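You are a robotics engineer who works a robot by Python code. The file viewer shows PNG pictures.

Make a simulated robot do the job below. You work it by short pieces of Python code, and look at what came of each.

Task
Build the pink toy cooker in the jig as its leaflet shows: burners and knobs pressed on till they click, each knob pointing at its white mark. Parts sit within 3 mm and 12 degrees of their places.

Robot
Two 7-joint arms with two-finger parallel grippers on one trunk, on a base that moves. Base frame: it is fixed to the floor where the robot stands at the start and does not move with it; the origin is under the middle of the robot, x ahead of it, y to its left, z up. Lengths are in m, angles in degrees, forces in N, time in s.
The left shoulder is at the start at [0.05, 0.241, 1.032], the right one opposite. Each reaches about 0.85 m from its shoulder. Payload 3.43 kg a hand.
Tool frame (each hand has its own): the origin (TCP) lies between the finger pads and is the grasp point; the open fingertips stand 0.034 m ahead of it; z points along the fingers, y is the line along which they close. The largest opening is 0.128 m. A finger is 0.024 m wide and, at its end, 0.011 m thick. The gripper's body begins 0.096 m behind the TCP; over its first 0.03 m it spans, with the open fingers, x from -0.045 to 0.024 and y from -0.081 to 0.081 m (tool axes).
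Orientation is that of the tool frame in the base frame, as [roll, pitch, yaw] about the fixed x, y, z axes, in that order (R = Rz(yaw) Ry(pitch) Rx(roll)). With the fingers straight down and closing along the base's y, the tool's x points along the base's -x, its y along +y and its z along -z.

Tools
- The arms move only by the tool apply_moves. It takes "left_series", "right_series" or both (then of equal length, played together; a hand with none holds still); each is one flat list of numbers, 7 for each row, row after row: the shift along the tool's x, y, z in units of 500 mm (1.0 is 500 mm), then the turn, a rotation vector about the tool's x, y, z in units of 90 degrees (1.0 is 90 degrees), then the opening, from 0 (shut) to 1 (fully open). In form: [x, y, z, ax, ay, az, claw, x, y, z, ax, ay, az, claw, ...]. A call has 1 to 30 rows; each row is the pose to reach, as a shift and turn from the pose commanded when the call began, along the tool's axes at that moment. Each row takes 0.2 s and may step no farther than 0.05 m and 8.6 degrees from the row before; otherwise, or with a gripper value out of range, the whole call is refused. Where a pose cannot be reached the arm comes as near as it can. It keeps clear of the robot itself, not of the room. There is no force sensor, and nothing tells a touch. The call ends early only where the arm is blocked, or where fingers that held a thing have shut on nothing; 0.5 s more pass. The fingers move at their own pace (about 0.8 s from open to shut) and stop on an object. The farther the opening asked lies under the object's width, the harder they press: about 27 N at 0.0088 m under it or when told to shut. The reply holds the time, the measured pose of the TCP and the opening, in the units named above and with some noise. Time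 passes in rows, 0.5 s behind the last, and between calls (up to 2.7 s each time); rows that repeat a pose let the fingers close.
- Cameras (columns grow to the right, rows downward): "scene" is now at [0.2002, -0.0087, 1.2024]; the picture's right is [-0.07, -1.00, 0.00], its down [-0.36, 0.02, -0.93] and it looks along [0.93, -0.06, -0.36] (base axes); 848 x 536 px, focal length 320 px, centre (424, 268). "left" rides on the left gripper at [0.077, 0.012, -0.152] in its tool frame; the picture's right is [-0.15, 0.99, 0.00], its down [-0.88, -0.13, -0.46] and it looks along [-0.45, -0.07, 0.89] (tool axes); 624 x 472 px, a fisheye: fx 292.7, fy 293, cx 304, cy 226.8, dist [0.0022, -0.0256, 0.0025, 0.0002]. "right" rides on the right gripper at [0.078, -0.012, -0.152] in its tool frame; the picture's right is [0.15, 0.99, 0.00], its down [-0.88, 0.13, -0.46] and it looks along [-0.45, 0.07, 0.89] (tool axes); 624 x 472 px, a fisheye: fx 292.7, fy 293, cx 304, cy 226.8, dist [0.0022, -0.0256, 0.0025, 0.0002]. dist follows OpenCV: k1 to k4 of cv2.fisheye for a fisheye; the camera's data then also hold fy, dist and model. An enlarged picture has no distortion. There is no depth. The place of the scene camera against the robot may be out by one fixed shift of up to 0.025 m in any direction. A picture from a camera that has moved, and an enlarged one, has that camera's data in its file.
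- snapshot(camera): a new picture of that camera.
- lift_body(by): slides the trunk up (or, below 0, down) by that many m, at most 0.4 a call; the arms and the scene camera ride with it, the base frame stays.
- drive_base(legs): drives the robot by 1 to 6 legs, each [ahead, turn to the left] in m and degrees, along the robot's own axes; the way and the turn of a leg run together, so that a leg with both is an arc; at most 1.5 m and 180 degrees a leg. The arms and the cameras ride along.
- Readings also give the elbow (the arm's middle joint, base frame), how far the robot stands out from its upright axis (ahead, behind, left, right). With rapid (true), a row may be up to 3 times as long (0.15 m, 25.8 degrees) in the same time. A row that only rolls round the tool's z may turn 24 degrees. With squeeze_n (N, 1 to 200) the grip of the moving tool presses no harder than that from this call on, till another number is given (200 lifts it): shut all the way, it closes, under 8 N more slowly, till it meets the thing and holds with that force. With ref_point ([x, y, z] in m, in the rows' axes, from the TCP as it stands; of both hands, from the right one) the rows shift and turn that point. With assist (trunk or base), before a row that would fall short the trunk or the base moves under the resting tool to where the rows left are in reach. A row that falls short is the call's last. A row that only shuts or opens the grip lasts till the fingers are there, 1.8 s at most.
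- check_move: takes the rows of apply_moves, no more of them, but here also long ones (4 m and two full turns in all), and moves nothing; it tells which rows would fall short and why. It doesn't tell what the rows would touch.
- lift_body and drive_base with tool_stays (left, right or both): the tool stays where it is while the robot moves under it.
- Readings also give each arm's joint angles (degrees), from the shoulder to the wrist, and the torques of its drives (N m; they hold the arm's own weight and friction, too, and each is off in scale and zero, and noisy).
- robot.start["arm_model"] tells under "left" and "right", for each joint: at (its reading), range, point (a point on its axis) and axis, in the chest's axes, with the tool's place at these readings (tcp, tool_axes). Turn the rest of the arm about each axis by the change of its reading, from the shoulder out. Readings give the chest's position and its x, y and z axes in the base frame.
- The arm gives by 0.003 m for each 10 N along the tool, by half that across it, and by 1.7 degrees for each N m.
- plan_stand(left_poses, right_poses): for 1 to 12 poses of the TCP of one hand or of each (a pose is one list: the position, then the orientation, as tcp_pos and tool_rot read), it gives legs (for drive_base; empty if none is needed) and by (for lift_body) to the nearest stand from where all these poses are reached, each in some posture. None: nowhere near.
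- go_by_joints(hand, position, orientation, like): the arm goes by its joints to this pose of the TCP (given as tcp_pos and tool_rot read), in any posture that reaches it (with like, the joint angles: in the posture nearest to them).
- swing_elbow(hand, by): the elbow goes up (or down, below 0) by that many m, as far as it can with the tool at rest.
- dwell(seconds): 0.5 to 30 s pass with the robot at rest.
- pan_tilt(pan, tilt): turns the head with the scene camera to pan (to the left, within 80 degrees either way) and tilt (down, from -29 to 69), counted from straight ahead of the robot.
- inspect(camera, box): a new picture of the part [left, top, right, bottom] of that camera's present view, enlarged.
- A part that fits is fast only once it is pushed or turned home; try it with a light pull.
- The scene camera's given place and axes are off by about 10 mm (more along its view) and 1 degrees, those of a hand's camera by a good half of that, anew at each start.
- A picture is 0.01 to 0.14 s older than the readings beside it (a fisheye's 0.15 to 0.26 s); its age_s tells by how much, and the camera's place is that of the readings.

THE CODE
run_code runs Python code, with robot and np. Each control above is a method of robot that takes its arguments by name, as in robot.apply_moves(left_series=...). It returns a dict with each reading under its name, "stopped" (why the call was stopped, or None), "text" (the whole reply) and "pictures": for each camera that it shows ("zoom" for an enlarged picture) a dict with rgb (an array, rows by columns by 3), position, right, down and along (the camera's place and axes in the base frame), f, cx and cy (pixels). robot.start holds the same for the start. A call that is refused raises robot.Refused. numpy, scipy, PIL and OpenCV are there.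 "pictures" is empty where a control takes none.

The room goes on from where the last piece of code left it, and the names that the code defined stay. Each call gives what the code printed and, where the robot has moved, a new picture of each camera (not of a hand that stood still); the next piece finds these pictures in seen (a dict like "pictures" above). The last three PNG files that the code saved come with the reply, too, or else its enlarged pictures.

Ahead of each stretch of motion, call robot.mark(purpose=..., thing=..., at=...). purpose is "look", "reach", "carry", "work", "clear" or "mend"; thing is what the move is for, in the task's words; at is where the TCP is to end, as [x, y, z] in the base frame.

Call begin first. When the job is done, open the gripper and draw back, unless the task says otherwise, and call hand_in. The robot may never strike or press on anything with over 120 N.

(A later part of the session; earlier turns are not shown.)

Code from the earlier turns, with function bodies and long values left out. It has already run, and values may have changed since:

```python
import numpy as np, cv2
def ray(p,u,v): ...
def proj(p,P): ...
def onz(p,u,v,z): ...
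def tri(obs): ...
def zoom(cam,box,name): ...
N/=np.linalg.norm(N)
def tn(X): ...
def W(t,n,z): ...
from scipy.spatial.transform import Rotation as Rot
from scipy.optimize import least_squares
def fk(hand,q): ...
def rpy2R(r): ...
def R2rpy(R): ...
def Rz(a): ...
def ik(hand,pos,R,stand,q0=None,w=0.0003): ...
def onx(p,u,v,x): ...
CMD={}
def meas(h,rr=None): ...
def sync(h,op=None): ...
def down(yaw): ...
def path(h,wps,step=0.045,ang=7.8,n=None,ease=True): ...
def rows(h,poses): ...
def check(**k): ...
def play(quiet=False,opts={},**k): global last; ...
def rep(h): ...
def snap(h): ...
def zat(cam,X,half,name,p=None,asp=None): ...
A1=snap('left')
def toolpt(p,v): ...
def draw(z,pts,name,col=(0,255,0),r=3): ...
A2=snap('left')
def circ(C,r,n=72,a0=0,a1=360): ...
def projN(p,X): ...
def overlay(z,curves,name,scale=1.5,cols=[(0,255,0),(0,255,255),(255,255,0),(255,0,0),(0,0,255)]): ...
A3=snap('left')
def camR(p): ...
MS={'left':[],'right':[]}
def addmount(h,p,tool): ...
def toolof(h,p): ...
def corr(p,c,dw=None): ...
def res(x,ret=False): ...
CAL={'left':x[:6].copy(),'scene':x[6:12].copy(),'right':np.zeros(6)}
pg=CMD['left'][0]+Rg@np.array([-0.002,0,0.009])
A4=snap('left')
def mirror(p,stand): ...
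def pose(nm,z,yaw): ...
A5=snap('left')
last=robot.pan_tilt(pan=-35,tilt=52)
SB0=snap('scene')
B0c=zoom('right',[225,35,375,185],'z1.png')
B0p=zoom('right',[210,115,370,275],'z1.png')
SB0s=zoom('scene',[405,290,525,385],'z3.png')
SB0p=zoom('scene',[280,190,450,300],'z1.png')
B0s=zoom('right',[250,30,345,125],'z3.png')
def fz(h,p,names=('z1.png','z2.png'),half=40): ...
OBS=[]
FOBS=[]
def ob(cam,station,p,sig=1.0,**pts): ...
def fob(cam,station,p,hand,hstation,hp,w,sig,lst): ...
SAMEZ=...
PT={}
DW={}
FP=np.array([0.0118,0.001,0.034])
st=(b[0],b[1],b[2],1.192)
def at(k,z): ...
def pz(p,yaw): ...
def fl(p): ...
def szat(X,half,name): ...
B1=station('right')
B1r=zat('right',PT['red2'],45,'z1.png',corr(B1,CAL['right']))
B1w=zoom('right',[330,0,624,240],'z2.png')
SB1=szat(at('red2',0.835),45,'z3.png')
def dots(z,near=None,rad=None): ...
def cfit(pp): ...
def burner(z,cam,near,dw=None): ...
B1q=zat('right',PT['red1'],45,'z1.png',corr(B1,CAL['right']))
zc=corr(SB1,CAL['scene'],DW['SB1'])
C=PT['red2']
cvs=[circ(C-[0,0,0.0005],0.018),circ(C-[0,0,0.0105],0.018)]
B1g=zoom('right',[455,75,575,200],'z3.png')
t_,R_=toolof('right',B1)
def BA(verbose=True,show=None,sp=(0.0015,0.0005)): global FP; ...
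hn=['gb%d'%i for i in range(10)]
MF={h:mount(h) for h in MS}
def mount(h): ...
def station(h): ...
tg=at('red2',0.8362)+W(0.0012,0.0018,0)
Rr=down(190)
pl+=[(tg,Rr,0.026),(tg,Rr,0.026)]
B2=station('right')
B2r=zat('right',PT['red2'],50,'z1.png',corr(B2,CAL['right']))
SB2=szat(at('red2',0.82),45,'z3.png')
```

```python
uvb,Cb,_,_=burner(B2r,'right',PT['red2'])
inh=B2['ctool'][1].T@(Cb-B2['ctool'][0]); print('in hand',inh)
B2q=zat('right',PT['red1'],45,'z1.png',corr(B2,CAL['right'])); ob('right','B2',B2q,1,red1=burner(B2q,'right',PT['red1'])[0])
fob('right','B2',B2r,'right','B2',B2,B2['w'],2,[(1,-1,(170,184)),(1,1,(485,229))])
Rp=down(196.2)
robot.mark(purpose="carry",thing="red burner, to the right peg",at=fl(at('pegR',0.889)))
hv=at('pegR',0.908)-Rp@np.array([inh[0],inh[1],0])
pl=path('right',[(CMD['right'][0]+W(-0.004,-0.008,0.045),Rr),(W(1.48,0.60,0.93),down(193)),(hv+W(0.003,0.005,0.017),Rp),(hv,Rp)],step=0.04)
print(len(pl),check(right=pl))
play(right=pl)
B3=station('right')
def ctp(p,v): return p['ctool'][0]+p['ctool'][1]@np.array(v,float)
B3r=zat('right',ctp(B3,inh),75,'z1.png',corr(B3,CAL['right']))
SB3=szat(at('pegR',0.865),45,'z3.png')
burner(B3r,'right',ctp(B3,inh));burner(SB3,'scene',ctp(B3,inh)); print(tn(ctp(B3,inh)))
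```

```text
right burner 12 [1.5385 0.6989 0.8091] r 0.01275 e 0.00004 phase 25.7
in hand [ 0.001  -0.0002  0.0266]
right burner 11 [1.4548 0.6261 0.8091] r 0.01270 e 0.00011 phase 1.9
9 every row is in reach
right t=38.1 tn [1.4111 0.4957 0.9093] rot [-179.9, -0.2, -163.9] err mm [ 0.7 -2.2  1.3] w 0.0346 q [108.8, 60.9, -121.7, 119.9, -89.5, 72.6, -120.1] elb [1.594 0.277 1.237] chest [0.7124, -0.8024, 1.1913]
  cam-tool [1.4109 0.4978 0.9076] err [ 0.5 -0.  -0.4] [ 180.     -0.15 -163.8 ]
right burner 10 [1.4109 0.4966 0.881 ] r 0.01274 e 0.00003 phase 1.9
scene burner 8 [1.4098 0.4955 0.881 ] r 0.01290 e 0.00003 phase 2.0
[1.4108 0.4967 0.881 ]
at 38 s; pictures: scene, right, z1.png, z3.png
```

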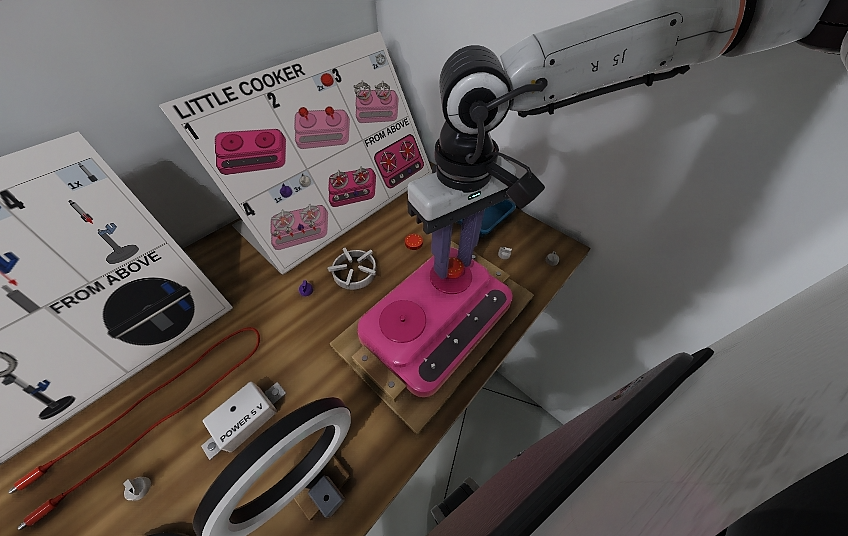

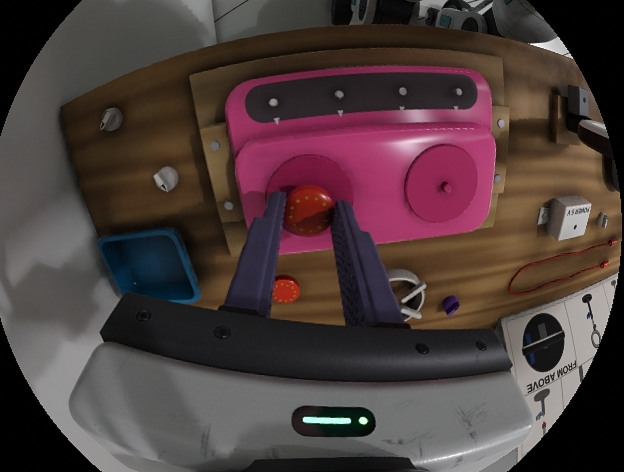

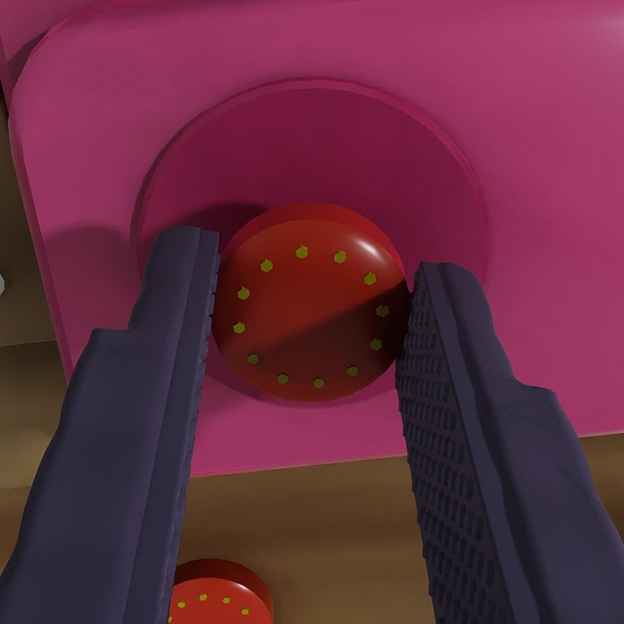

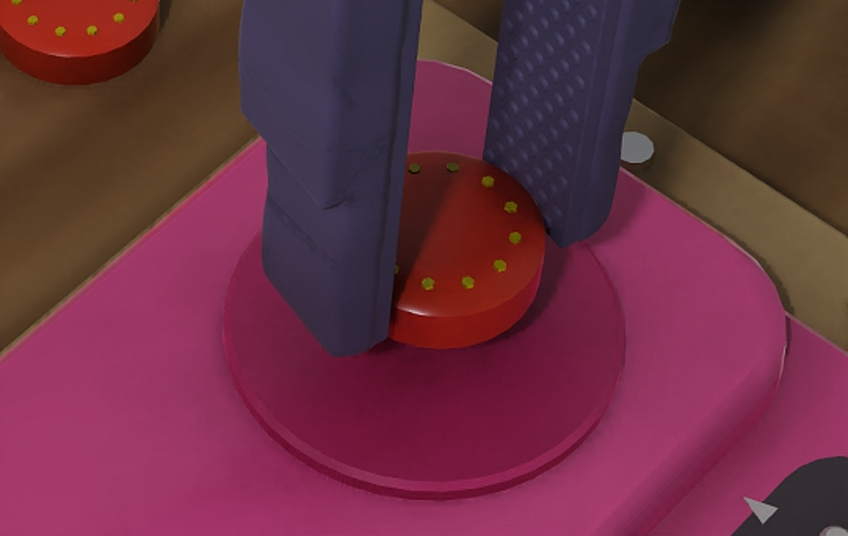

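```python
def blob(z,cam,X,rad=0.008,dw=None):
    zc=corr(z,CAL[cam],dw); uv=proj(zc,X); im=z['rgb'].astype(float); H,Wd=im.shape[:2]
    dep=(X-zc['position'])@zc['along']; rr=z['f']*rad/dep
    if not(rr*0.7<uv[0]<Wd-rr*0.7 and rr*0.7<uv[1]<H-rr*0.7): return None
    mn=cv2.GaussianBlur(im.min(2),(0,0),0.6); yy,xx=np.mgrid[:H,:Wd]; dd=np.hypot(xx-uv[0],yy-uv[1]); reg=dd<rr
    hi=np.percentile(mn[dd<rr*0.45],88); lo=np.percentile(mn[reg&(dd>rr*0.75)],75)
    if hi-lo<15: return None
    m=((mn>(hi+lo)/2)&reg).astype(np.uint8); n,lab,stt,cen=cv2.connectedComponentsWithStats(m)
    if n<2: return None
    i=1+np.argmax(stt[1:,4]); ys,xs=np.nonzero(lab==i)
    dv=np.c_[(xs-z['cx'])/z['f'],(ys-z['cy'])/z['f'],np.ones(len(xs))]@camR(zc).T; k=(X[2]-zc['position'][2])/dv[:,2]
    pp=zc['position']+dv*k[:,None]; wt=k**3; C=(pp*wt[:,None]).sum(0)/wt.sum()
    area=(k**2/z['f']**2/abs(dv[:,2])).sum()
    return tuple(proj(zc,C)),area*1e6
LM=['mc1','mc2','mc3','mc4','cLf','cLb','cRf','cRb']
for i in range(1,5): PT['mc%d'%i]=PT['m%d'%i]-N*0.004
for k in('Lf','Lb','Rf','Rb'): PT['c'+k]=PT['j'+k].copy()
SAMEZ+=[LM[:4],LM[4:]]
def zq(cam,X,half,p):
    uv=proj(p,X); H,Wd=p['rgb'].shape[:2]
    if not(0<uv[0]<Wd and 0<uv[1]<H): return None
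    a=H/Wd if cam=='scene' else 1
    return robot.inspect(camera=cam,box=[int(max(0,uv[0]-half)),int(max(0,uv[1]-half*a)),int(min(Wd,uv[0]+half)),int(min(H,uv[1]+half*a))])['pictures']['zoom']
def lms(cam,stn,keys=LM,add=True):
    p=corr(snap(cam),CAL[cam]); out=[]
    for k in keys:
        z=zq(cam,PT[k],50,p)
        b=z and blob(z,cam,PT[k])
        if b:
            ok=(9<b[1]<16) if k[0]=='m' else (55<b[1]<90)
            print('   ',k,'area %.1f'%b[1],'d',(tn(onz(corr(z,CAL[cam]),*b[0],PT[k][2])-PT[k])*1000).round(2)[:2],ok)
            if ok:
                out.append((z,k,b[0]))
                if add: ob(cam,stn,z,1.0,**{k:b[0]})
    return out
for z,cam,stn in((B0c,'right','B0'),(B0s,'right','B0'),(SB0s,'scene','SB0')):
    d={k:blob(z,cam,PT[k]) for k in LM}; print({k:round(v[1],1) for k,v in d.items() if v})
    ob(cam,stn,z,0.6,**{k:v[0] for k,v in d.items() if v})
lms('right','B3'); lms('scene','SB3')
B3s=zat('right',(PT['s3']+PT['s4'])/2,50,'z1.png',corr(B3,CAL['right']))
B3t=zat('right',(PT['s1']+PT['s2'])/2,45,'z2.png',corr(B3,CAL['right']))
B3p=zat('right',PT['pegL'],50,'z3.png',corr(B3,CAL['right']))
```

```text
{'mc2': np.float64(14.0), 'mc3': np.float64(12.8), 'mc4': np.float64(14.0), 'cLf': np.float64(43.8), 'cLb': np.float64(40.9), 'cRf': np.float64(43.9), 'cRb': np.float64(44.4)}
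{'mc2': np.float64(13.6), 'mc3': np.float64(13.6), 'mc4': np.float64(13.6)}
{'mc1': np.float64(14.1), 'mc2': np.float64(13.6), 'mc3': np.float64(13.8), 'mc4': np.float64(14.0)}
    mc1 area 11.6 d [0.86 0.92] True
    mc2 area 45.4 d [-2.82  3.23] False
    mc3 area 13.3 d [-0.24  0.74] True
    mc4 area 13.1 d [-0.8   0.61] True
    cLf area 47.2 d [0.73 0.73] False
    cLb area 47.3 d [0.7  0.49] False
    cRf area 46.6 d [-1.48  0.11] False
    cRb area 47.7 d [-1.53 -0.36] False
    mc1 area 13.8 d [-0.39 -0.13] True
    mc2 area 13.7 d [-0.34 -0.37] True
    mc3 area 13.7 d [-0.44 -0.28] True
    mc4 area 14.0 d [-0.41 -0.42] True
    cLf area 46.1 d [-0.1  -0.19] False
    cLb area 46.4 d [-0.24 -0.03] False
    cRf area 48.5 d [-0.04 -0.42] False
    cRb area 41.0 d [ 0.33 -0.64] False
at 38 s; pictures: z1.png, z2.png, z3.png
```

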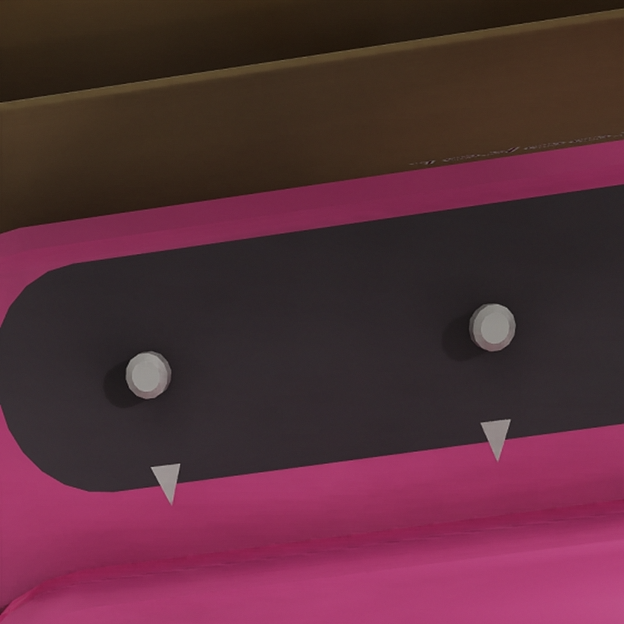

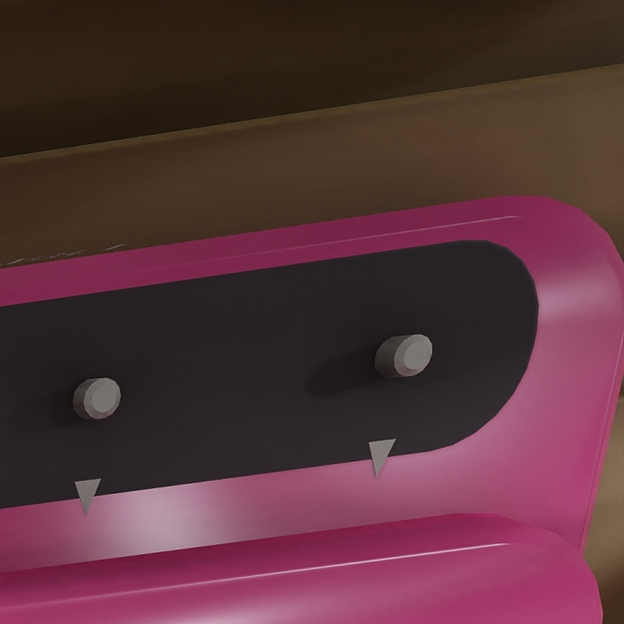

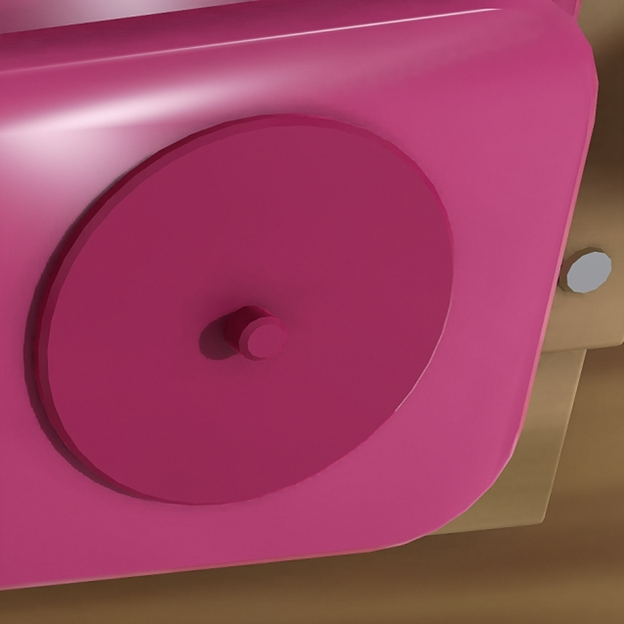

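```python
def lms(cam,stn,keys=LM,add=True,verbose=True):
    p=corr(snap(cam),CAL[cam]); out=[]
    for k in keys:
        z=zq(cam,PT[k],50,p)
        b=z and blob(z,cam,PT[k])
        if b:
            ok=(12.3<b[1]<15) if k[0]=='m' else (44<b[1]<51)
            if verbose: print('   ',k,'area %.1f'%b[1],'d',(tn(onz(corr(z,CAL[cam]),*b[0],PT[k][2])-PT[k])*1000).round(2)[:2],ok)
            if ok:
                out.append((z,k,b[0]))
                if add: ob(cam,stn,z,1.0,**{k:b[0]})
    return out
lms('right','B3',LM[4:],verbose=False); lms('scene','SB3',LM[4:],verbose=False)
ob('right','B3',B3s,1,s4=(147.5,375),s3=(494,327),m4=(171.5,505),m3=(497.5,461.5))
ob('right','B3',B3t,1,s2=(101.5,398),s1=(416.5,354.5),m2=(85.5,516),m1=(377,478))
ob('right','B3',B3p,1,pegL=(267,341))
ob('right','B3',B3r,0.5,hb3=burner(B3r,'right',ctp(B3,inh))[0]); ob('scene','SB3',SB3,1,hb3=burner(SB3,'scene',ctp(B3,inh))[0])
ob('right','B2',B2r,0.5,hb2=burner(B2r,'right',PT['red2'])[0]); ob('scene','SB2',SB2,1,hb2=burner(SB2,'scene',PT['red2'])[0],lf3=(185,272))
ob('scene','SB1',SB1,1,lf3=(186,320))
z=zq('right',PT['red1'],40,corr(B3,CAL['right'])); ob('right','B3',z,0.7,red1=burner(z,'right',PT['red1'])[0])
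z=zq('scene',PT['red1'],50,corr(snap('scene'),CAL['scene'])); ob('scene','SB3',z,0.7,red1=burner(z,'scene',PT['red1'])[0])
fob('scene','SB3',SB3,'right','B3',B3,B3['w'],2.5,[(1,1,(388,338)),(1,-1,(563,248))])
fob('scene','SB2',SB2,'right','B2',B2,B2['w'],2.5,[(1,1,(383,386)),(1,-1,(528,341))])
for o in OBS:   # early hand-picked centres of the domed burners are less exact
    if o[1] in('B0','SB0','S3','LB0'): o[4].pop('red1',None); o[4].pop('red2',None)
SAMEZ.append(['red1','hb2'])
BA(show=['pegL','pegR','hb3','hb2','red1','red2','s1','s2','s3','s4','m1','cRf'])
print('in hand',B3['ctool'][1].T@(PT['hb3']-B3['ctool'][0]),B2['ctool'][1].T@(PT['hb2']-B2['ctool'][0]))
for zt in (0.8525,):
    def disc(k): return [circ(at(k,zt),0.0345,120),circ(at(k,zt-0.003),0.0355,120),circ(PT[k],0.003,20),circ(at(k,zt),0.004,20)]
    overlay(corr(B3p,CAL['right'],DW['B3']),disc('pegL'),'z1.png'); overlay(corr(B3r,CAL['right'],DW['B3']),disc('pegR'),'z2.png'); overlay(corr(SB3,CAL['scene'],DW['SB3']),disc('pegR'),'z3.png')
```

```text
right burner 10 [1.4109 0.4966 0.881 ] r 0.01274 e 0.00003 phase 1.9
scene burner 8 [1.4098 0.4955 0.881 ] r 0.01290 e 0.00003 phase 2.0
right burner 12 [1.5385 0.6989 0.8091] r 0.01275 e 0.00004 phase 25.7
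scene burner 9 [1.5387 0.6991 0.8091] r 0.01291 e 0.00002 phase 25.8
right burner 10 [1.4535 0.6235 0.8091] r 0.01264 e 0.00001 phase 2.0
scene burner 12 [1.4544 0.6254 0.8091] r 0.01284 e 0.00003 phase 2.1
cost 120.9 n 653 A1:0.5 A2:1.0 A3:0.7 SA3:0.9 SA2:1.2 A1:0.3 A2:0.3 A3:0.5 L3:0.4 SA2:0.4 B0:0.5 SB0:0.5 SB0:0.4 B0:0.6 B0:0.5 SB0:0.2 B0:0.8 SB0:0.5 S3:0.4 LB0:0.4 B1:0.7 SB1:1.7 B1:0.0 B1:1.3 B1:0.7 B0:0.7 SB0:0.7 B2:0.1 B0:0.4 B0:0.1 SB0:0.4 B3:0.9 B3:0.1 B3:0.3 SB3:0.0 SB3:0.2 SB3:0.3 SB3:0.2 B3:0.3 B3:0.2 B3:0.5 B3:0.3 SB3:0.1 SB3:0.3 SB3:0.8 B3:0.4 B3:0.5 B3:0.4 B3:0.7 SB3:1.5 B2:0.1 SB2:0.6 SB1:0.0 B3:0.4 SB3:0.6 A1:0.6 A1:1.7 SA3:0.6 SA2:0.9 SA1:0.3 B0:1.3 B0:0.7 SB1:1.0 B1:0.9 B2:0.4 SB3:1.7 SB2:1.0
left [ 3.2 -2.4 -3.3  0.8 -1.1  6. ] [2.6 1.8 1.3 0.4 0.6 0.6]
right [-10.5  -0.3  -2.3  -3.6  -5.6  -8.1] [2.  1.7 1.3 0.4 0.5 0.6]
scene [-7.5  6.8 -1.3 -3.   8.4 13.7] [2.3 1.6 1.7 0.9 1.4 1. ]
sceneA [-4.6 11.2 -1.5 -3.3 14.1 13.8] [3.5 2.4 1.8 2.1 2.6 1.6]
f [0.0119 0.001  0.0339]
  A1 [-1.2  1.  -0.1 -0.5 -0.4  0. ]
  A2 [ 0.7  0.1  0.4  0.2  0.3 -0.4]
  A3 [ 0.4 -0.8 -0.3  0.3  0.2  0.5]
  B0 [ 0.5  0.7  0.4  0.  -0.  -0.7]
  B1 [-0.5  0.2 -1.8  0.2  0.4 -0.2]
  B2 [ 0.1 -0.3 -0.1  0.1  0.1 -0. ]
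  B3 [ 0.4 -0.8  0.6 -0.5 -0.5  1.1]
  L3 [-0.2  0.6  0.2 -0.1 -0.  -0.1]
  LB0 [-0.  -0.4  0.4  0.1  0.   0. ]
  S3 [-0.2 -0.3 -0.3 -0.  -0.   0. ]
  SA1 [-0.5  0.1 -0.6  0.  -0.1 -0. ]
  SA2 [ 0.2  0.   0.5 -0.   0.  -0. ]
  SA3 [ 0.5 -0.1  0.2  0.   0.1  0. ]
  SB0 [ 0.1 -0.3  0.2 -0.2  0.1 -0. ]
  SB1 [ 0.3 -0.1 -0.7 -0.1 -0.1 -0. ]
  SB2 [ 0.1 -0.  -0.   0.   0.  -0. ]
  SB3 [-0.2  0.7  0.5  0.3  0.1  0. ]
pegL [1.2962 0.4972 0.8589] [0.5 0.5 0.8]
pegR [1.4101 0.4969 0.8589] [0.5 0.4 0.8]
s1 [1.2785 0.4194 0.8429] [0.5 0.5 0.9]
s2 [1.3286 0.4194 0.8428] [0.5 0.5 0.9]
s3 [1.3783 0.4193 0.8429] [0.5 0.4 0.9]
s4 [1.4279 0.4192 0.8429] [0.5 0.5 0.9]
m1 [1.2786 0.438  0.8367] [0.5 0.5 0.9]
red2 [1.5385 0.7    0.8081] [0.5 0.5 0.8]
red1 [1.4543 0.6261 0.8081] [0.4 0.4 0.8]
cRf [1.4841 0.4473 0.8295] [0.5 0.5 0.9]
hb3 [1.4111 0.4974 0.8793] [0.5 0.4 0.9]
hb2 [1.5387 0.6996 0.8081] [0.5 0.4 0.8]
in hand [ 0.0003 -0.0003  0.0283] [ 0.0003 -0.0001  0.0276]
at 38 s; pictures: z1.png, z2.png, z3.png
```

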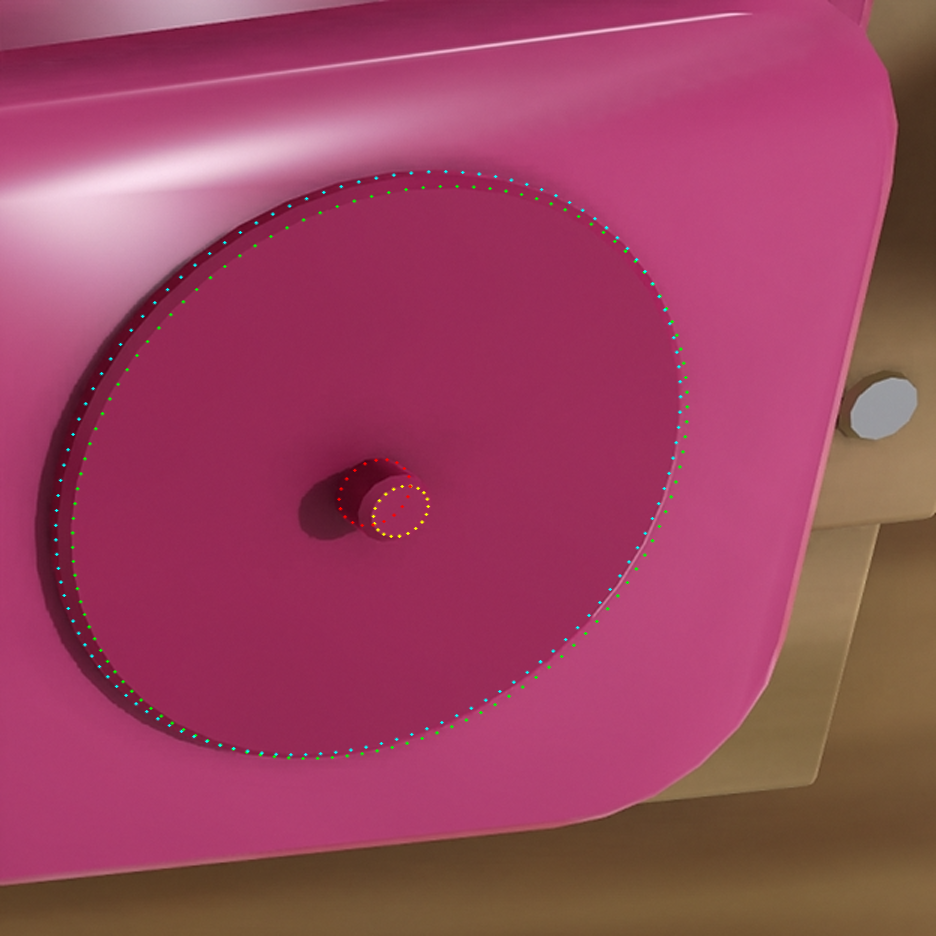

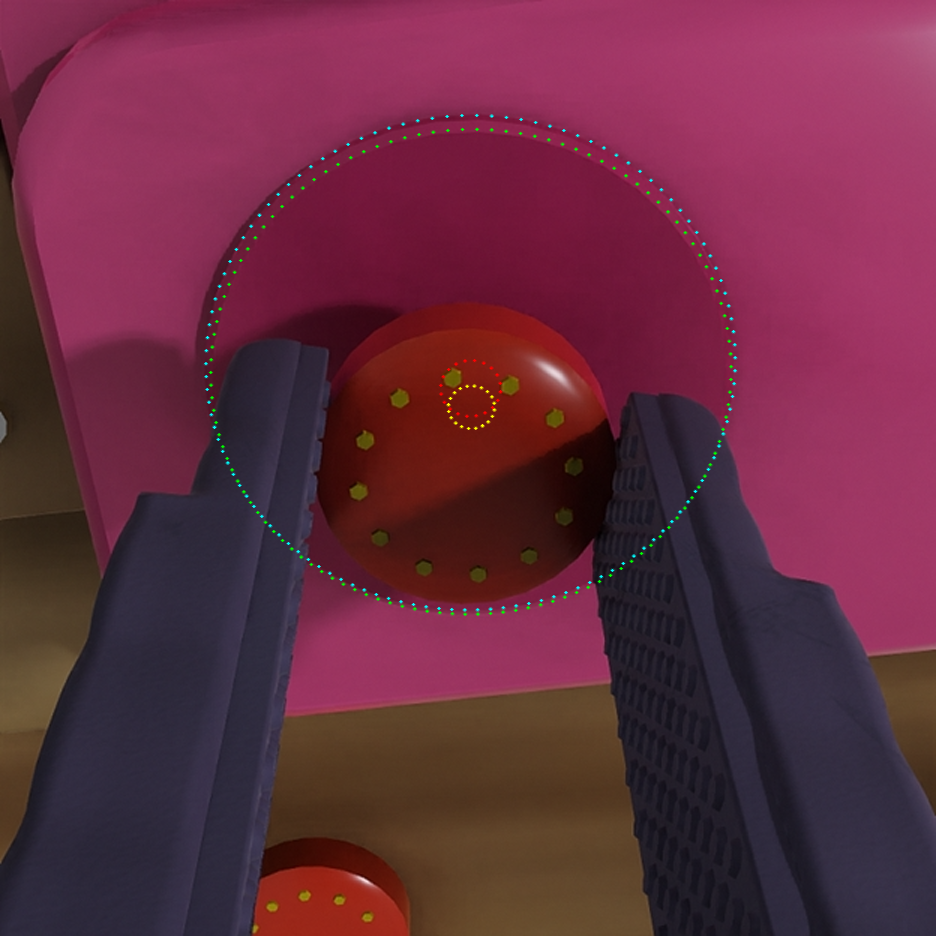

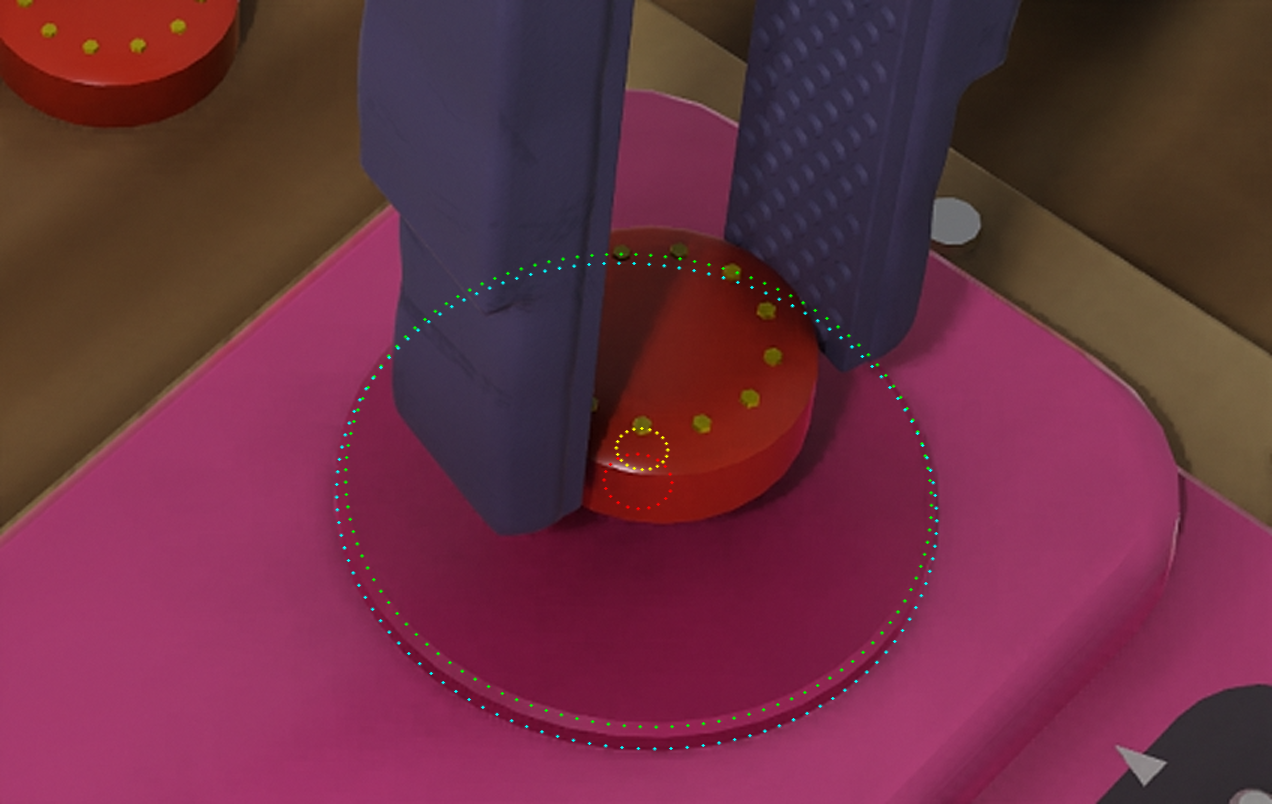

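```python
def locate(cam,verbose=False):
    L=lms(cam,None,add=False,verbose=verbose)
    def f(d): return np.concatenate([ (proj(corr(z,CAL[cam],d),PT[k])-uv)/1.0 for z,k,uv in L]+[d/([0.0015]*3+[0.0007]*3)])
    so=least_squares(f,np.zeros(6),x_scale=0.001,loss='soft_l1'); print('  locate',cam,len(L),(so.x*1000).round(1),'rms %.2f'%np.sqrt(np.mean(so.fun[:-6]**2)) if L else '')
    return so.x
def heldburner(key,h='right'):
    p=station(h); X=ctp(p,inh); dr=locate(h); ds=locate('scene')
    zr=zat(h,X,55,'z1.png',corr(p,CAL[h])); zs=szat(X-[0,0,0.006],40,'z3.png')
    a=burner(zr,h,X,dr); b=burner(zs,'scene',X,ds)
    Y,e=tri([(corr(zr,CAL[h],dr),*a[0]),(corr(zs,CAL['scene'],ds),*b[0])])
    print('burner',tn(Y),'miss mm',np.round(e[0]*2000,2),'off peg mm',(tn(Y-PT[key])*1000).round(2),'in hand',p['ctool'][1].T@(Y-p['ctool'][0]-dr[3:]))
    return Y
inh=np.array([0.0003,-0.0002,0.0283])
p0=CMD['right'][0]
play(right=[(p0+W(-0.001,-0.0005,-0.005),Rp,0.026),(p0+W(-0.001,-0.0005,-0.008),Rp,0.026)])
Y=heldburner('pegR')
```

```text
right t=38.8 tn [1.4096 0.4966 0.9002] rot [-179.9, -0.1, -163.9] err mm [ 0.2 -0.7  0.2] w 0.0346 q [107.5, 60.6, -122.0, 119.7, -90.6, 71.5, -119.7] elb [1.592 0.281 1.234] chest [0.7124, -0.8025, 1.1913]
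  cam-tool [1.411  0.4962 0.8987] err [ 1.6 -1.1 -1.3] [-179.94    0.   -163.89]
  locate right 7 [ 1.9  0.6  1.2 -0.2  1.2  0.5] rms 6.62
  locate scene 7 [ 0.   0.2  0.1  0.2 -0.  -0.2] rms 0.34
right burner 10 [1.4095 0.4967 0.8704] r 0.01299 e 0.00004 phase 1.9
scene burner 8 [1.4104 0.4968 0.8704] r 0.01291 e 0.00003 phase 2.0
burner [1.4095 0.4962 0.8718] miss mm 0.16 off peg mm [-0.62 -0.76 12.92] in hand [0.0006 0.0003 0.0274]
at 39 s; pictures: scene, right, z1.png, z3.png
```

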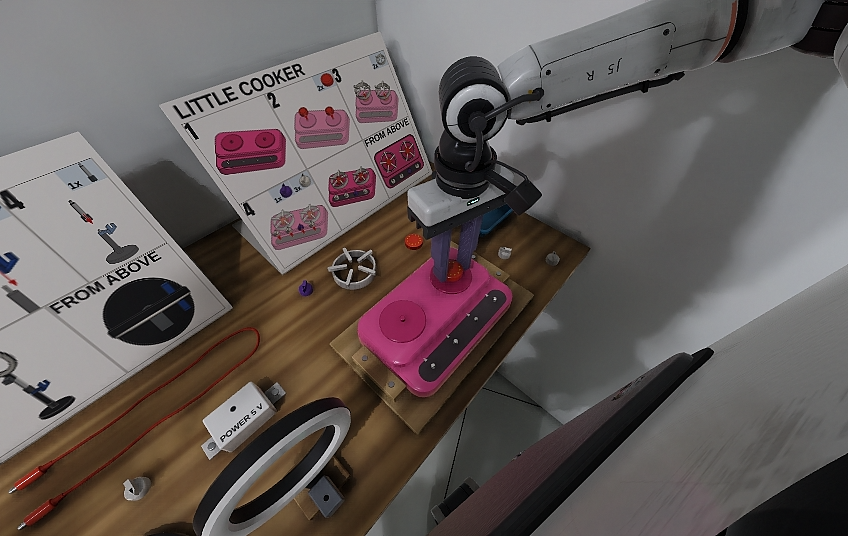

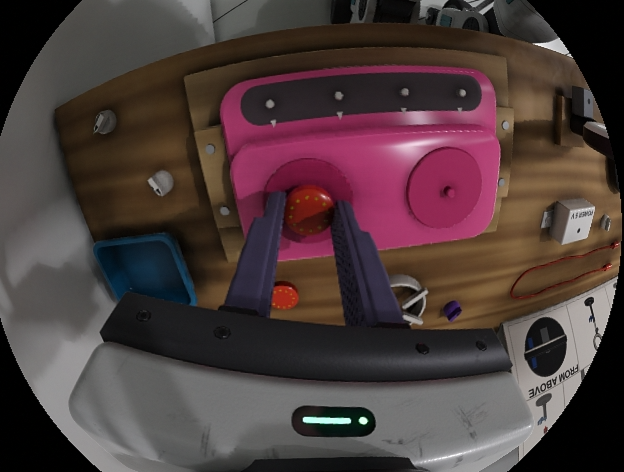

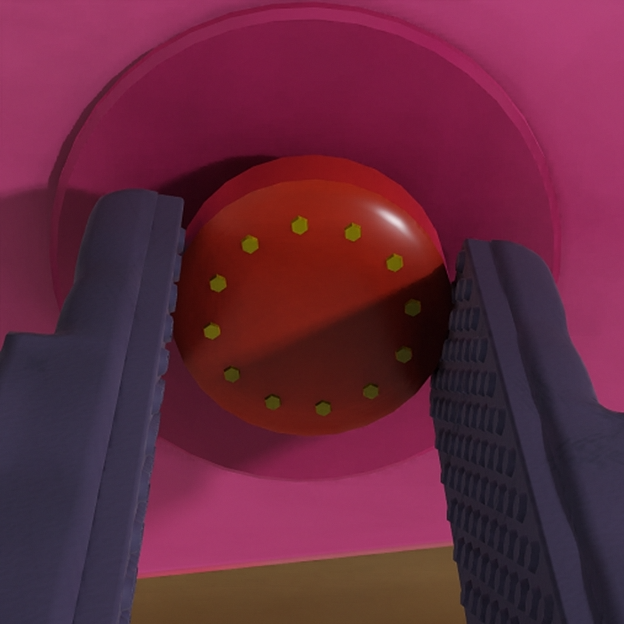

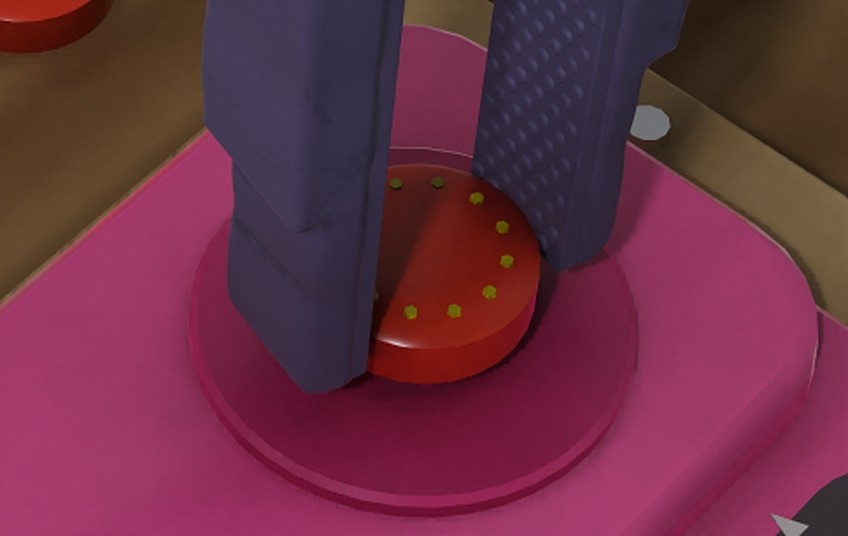

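```python
def locate(cam,verbose=False):
    L=lms(cam,None,add=False,verbose=verbose)
    while True:
        def f(d): return np.concatenate([ (proj(corr(z,CAL[cam],d),PT[k])-uv)/1.0 for z,k,uv in L]+[d/([0.002]*3+[0.001]*3)])
        so=least_squares(f,np.zeros(6),x_scale=0.001,loss='soft_l1')
        e=np.linalg.norm(so.fun[:-6].reshape(-1,2),axis=1)
        if len(L)>2 and e.max()>3: L.pop(int(e.argmax()))
        else: break
    print('  locate',cam,[l[1] for l in L],(so.x*1000).round(1),e.round(1))
    return so.x
def disc(k,zt=0.852): return [circ(at(k,zt),0.0345,120),circ(at(k,zt-0.003),0.0355,120)]
def heldburner(key,h='right'):
    p=station(h); X=ctp(p,inh); dr=locate(h); ds=locate('scene')
    zr=zat(h,X,58,'z1.png',corr(p,CAL[h])); zs=szat(X-[0,0,0.006],42,'z3.png')
    a=burner(zr,h,X,dr); b=burner(zs,'scene',X,ds)
    Y,e=tri([(corr(zr,CAL[h],dr),*a[0]),(corr(zs,CAL['scene'],ds),*b[0])])
    print('burner',tn(Y),'miss mm',np.round(e[0]*2000,2),'off peg mm',(tn(Y-PT[key])*1000).round(2),'in hand',p['ctool'][1].T@(Y-p['ctool'][0]-dr[3:]))
    overlay(corr(zr,CAL[h],dr),disc(key),'z1.png',1.2); overlay(corr(zs,CAL['scene'],ds),disc(key),'z3.png',1.2)
    return Y
locate('right',True)
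Y=heldburner('pegR')
print(last['right_joint torques'])
```

```text
mc1 area 14.3 d [-3.15  1.33] True
    mc3 area 13.2 d [ 1.71 -0.63] True
    mc4 area 13.3 d [ 1.52 -0.71] True
    cLf area 47.3 d [ 2.54 -0.53] True
    cLb area 47.3 d [ 2.45 -0.8 ] True
    cRf area 47.5 d [ 1.37 -0.67] True
    cRb area 48.6 d [ 1.63 -0.69] True
  locate right ['mc3', 'mc4', 'cLf', 'cLb', 'cRf', 'cRb'] [ 1.5  1.4  0.8 -0.1  1.3  0.7] [0.2 0.7 0.5 0.1 0.7 0.8]
  cam-tool [1.411  0.4962 0.8987] err [ 1.6 -1.1 -1.3] [-179.94    0.   -163.89]
  locate right ['mc3', 'mc4', 'cLf', 'cLb', 'cRf', 'cRb'] [ 1.5  1.4  0.8 -0.1  1.3  0.7] [0.2 0.7 0.5 0.1 0.7 0.9]
  locate scene ['mc1', 'mc2', 'mc3', 'mc4', 'cLf', 'cLb', 'cRf'] [-0.   0.3  0.1  0.2  0.  -0.3] [0.7 0.1 0.3 0.3 0.3 0.4 0.8]
right burner 11 [1.4095 0.4968 0.8704] r 0.01298 e 0.00004 phase 1.9
scene burner 8 [1.4104 0.4969 0.8704] r 0.01287 e 0.00002 phase 2.0
burner [1.4095 0.4962 0.8719] miss mm 0.15 off peg mm [-0.61 -0.74 13.01] in hand [0.0007 0.0002 0.0275]
[9.34, -2.63, 6.58, 0.47, -0.07, -0.17, 0.06]
at 39 s; pictures: z1.png, z3.png
```

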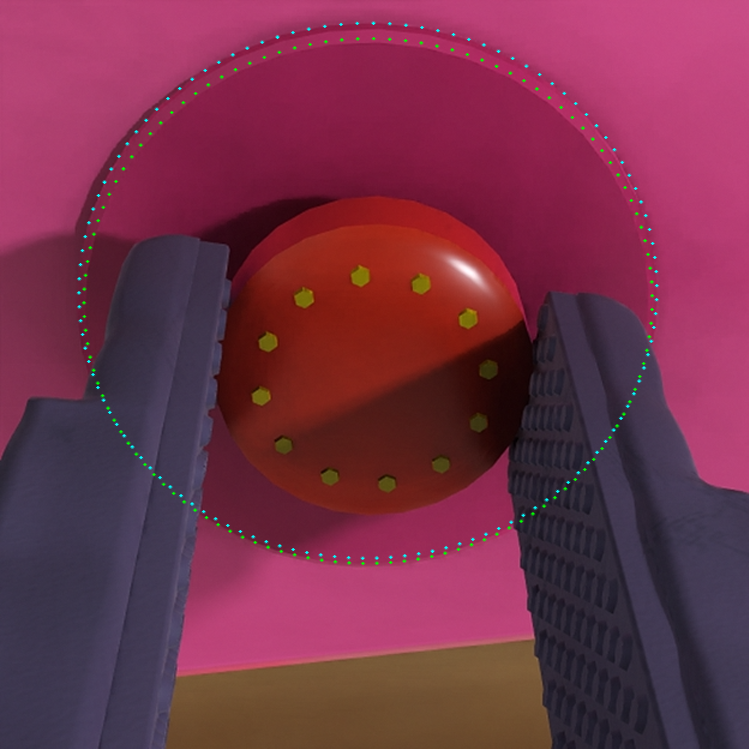

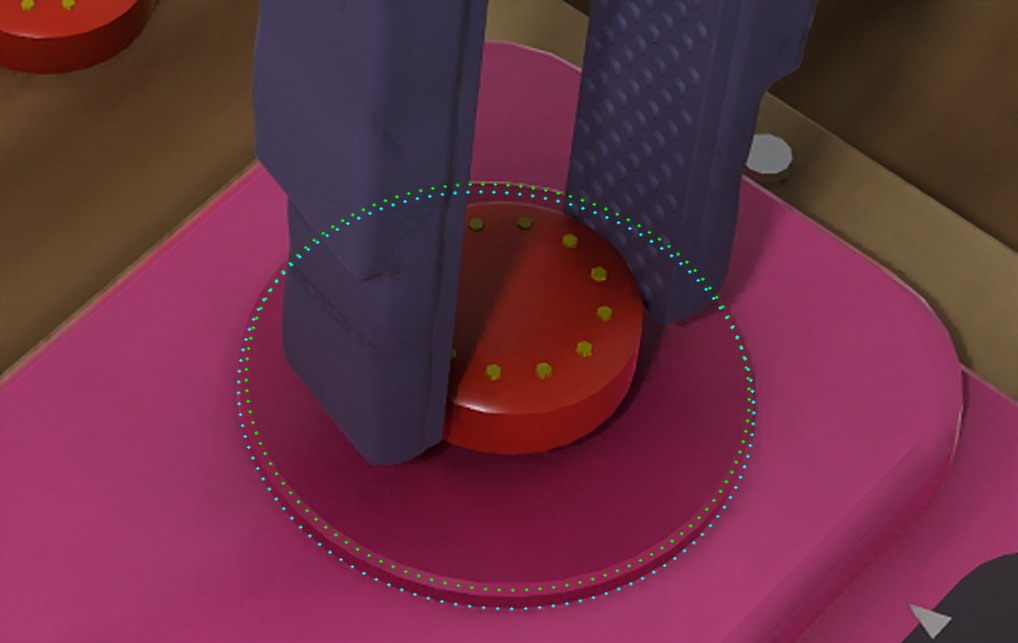

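```python
def jac(h,q):
    p,R,_=fk(h,q); J=np.zeros((6,7))
    for i in range(7):
        q2=np.array(q,float); q2[i]+=0.01; p2,R2_,_=fk(h,q2); J[:3,i]=(p2-p)/np.radians(0.01); J[3:,i]=Rot.from_matrix(R2_@R.T).as_rotvec()/np.radians(0.01)
    return J
def force(h,tau0):
    d=np.array(last[h+'_joint torques'])-tau0; J=jac(h,last[h+'_joint angles'])[:3]
    w=np.array([1/0.4,1/0.4,1/0.2,1/0.2,1/0.08,1/0.08,1/0.05])
    F=np.linalg.lstsq(J.T*w[:,None],d*w,rcond=None)[0]; print('  dtau',d.round(2),'force by hand (t,n,z)',tn(Rz(st[2])@F).round(1))
tau0=np.array(last['right_joint torques'])
robot.mark(purpose="work",thing="red burner, pressed on the right peg",at=fl(at('pegR',0.889)))
p0=CMD['right'][0]+W(0.00045,0.0005,0)
play(right=[(p0-[0,0,d],Rp,0.026) for d in (0.0015,0.0045,0.008,0.0115,0.015)])
force('right',tau0)
Y=heldburner('pegR')
```

```text
right t=40.1 tn [1.4112 0.4972 0.8922] rot [-179.7, 0.2, -163.7] err mm [ 1.4 -0.6  7.2] w 0.0346 q [106.2, 60.0, -122.2, 119.0, -91.9, 70.6, -119.4] elb [1.595 0.283 1.228] chest [0.7117, -0.805, 1.1918]
  dtau [-4.69 -0.98 -2.78 -0.17  0.1  -1.61  0.04] force by hand (t,n,z) [ -4.6   4.8 -17.5]
  cam-tool [1.4107 0.4971 0.8904] err [ 0.8 -0.7  5.4] [-179.63    0.12 -163.81]
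  locate right ['mc3', 'mc4', 'cLf', 'cLb', 'cRf', 'cRb'] [ 3.4  1.7 -0.   0.7  0.5 -0.4] [0.4 0.7 0.3 0.2 0.2 1.4]
  locate scene ['mc1', 'mc2', 'mc3', 'mc4', 'cLf', 'cLb', 'cRf', 'cRb'] [ 0.1  0.5  0.4  0.3 -0.1 -0.3] [0.2 0.3 0.4 0.3 0.1 0.3 0.6 0.4]
right burner 10 [1.4102 0.4977 0.8621] r 0.01292 e 0.00004 phase 1.9
scene burner 8 [1.411  0.498  0.8621] r 0.01290 e 0.00002 phase 2.0
burner [1.4101 0.4972 0.8634] miss mm 0.32 off peg mm [0.04 0.33 4.51] in hand [0.0009 0.0004 0.0266]
at 40 s; pictures: scene, right, z1.png, z3.png
```

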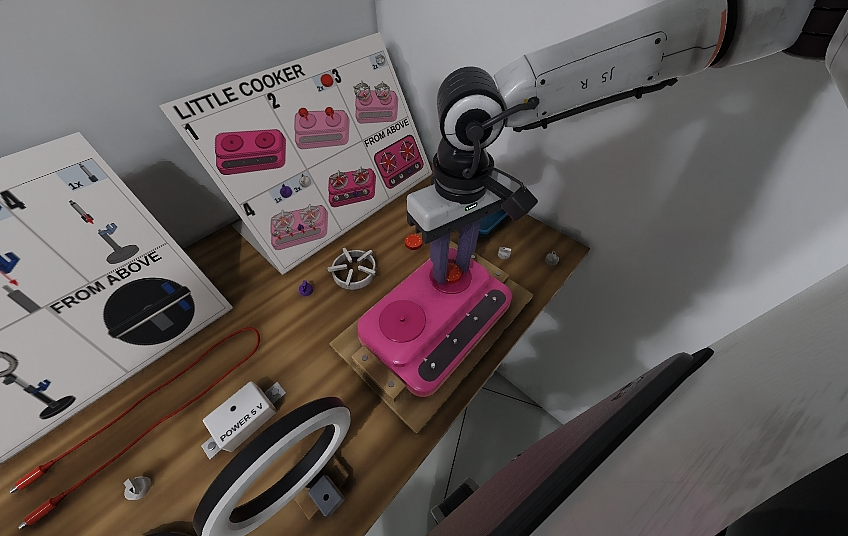

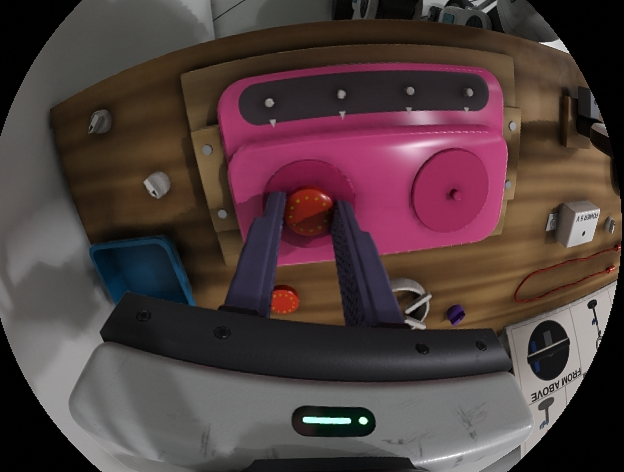

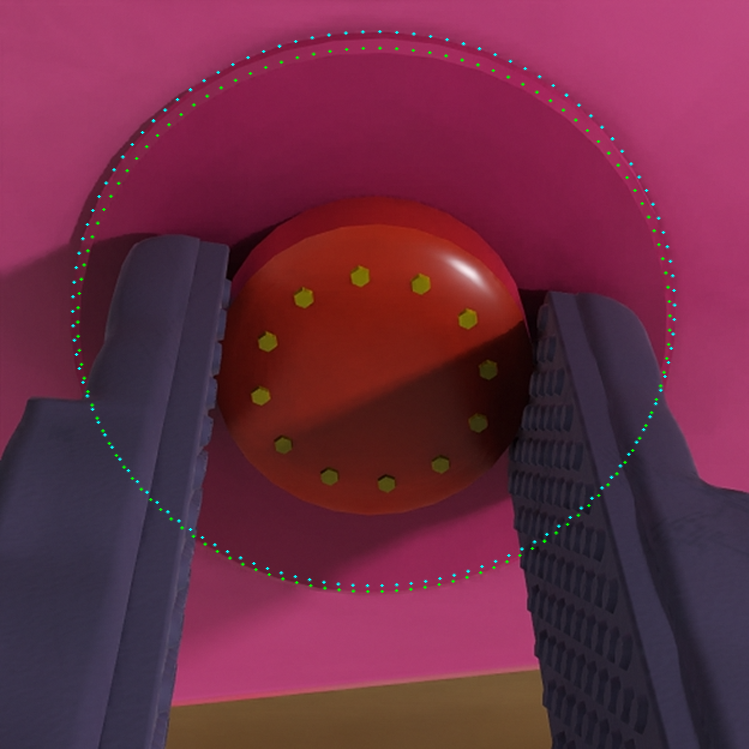

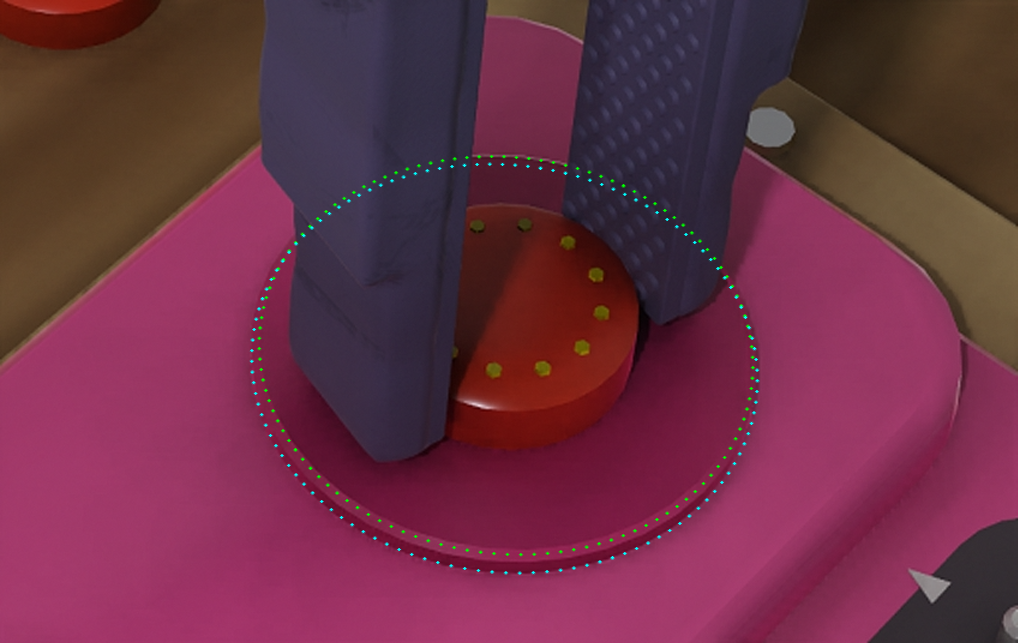

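```python
Yp=Y.copy()
robot.mark(purpose="work",thing="red burner, light pull to test the click",at=fl(at('pegR',0.892)))
play(right=[(p0-[0,0,d],Rp,0.026) for d in (0.010,0.0065)])
force('right',tau0)
Y=heldburner('pegR'); print('moved',tn(Y-Yp)*1000)
```

```text
right t=40.8 tn [1.4113 0.4973 0.8921] rot [-179.7, -0.1, -163.9] err mm [ 1.4 -0.5 -1.4] w 0.0346 q [106.3, 60.2, -122.1, 119.4, -91.8, 70.8, -119.4] elb [1.595 0.283 1.228] chest [0.7134, -0.8034, 1.1914]
  dtau [ 1.35  0.32  1.87  0.71  0.44 -0.41  0.05] force by hand (t,n,z) [-2.5 -0.1  5.5]
  cam-tool [1.4108 0.498  0.89  ] err [ 0.9  0.2 -3.5] [-179.82   -0.06 -163.86]
  locate right ['mc3', 'mc4', 'cLf', 'cLb', 'cRf', 'cRb'] [-0.8  0.2  1.2 -0.   0.7 -0.2] [0.5 0.7 0.4 0.3 1.1 0.5]
  locate scene ['mc1', 'mc2', 'mc3', 'mc4', 'cLf', 'cLb', 'cRf', 'cRb'] [ 0.1  0.5  0.4  0.3 -0.  -0.3] [0.8 0.1 0.2 0.4 0.2 0.4 0.7 0.3]
right burner 11 [1.4103 0.4978 0.8617] r 0.01292 e 0.00004 phase 1.8
scene burner 8 [1.4114 0.4981 0.8617] r 0.01287 e 0.00003 phase 2.0
burner [1.4103 0.4972 0.8634] miss mm 0.31 off peg mm [0.19 0.32 4.47] in hand [ 0.001  -0.0003  0.0264]
moved [ 0.1476 -0.0081 -0.0421]
at 41 s; pictures: scene, z1.png, z3.png
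```

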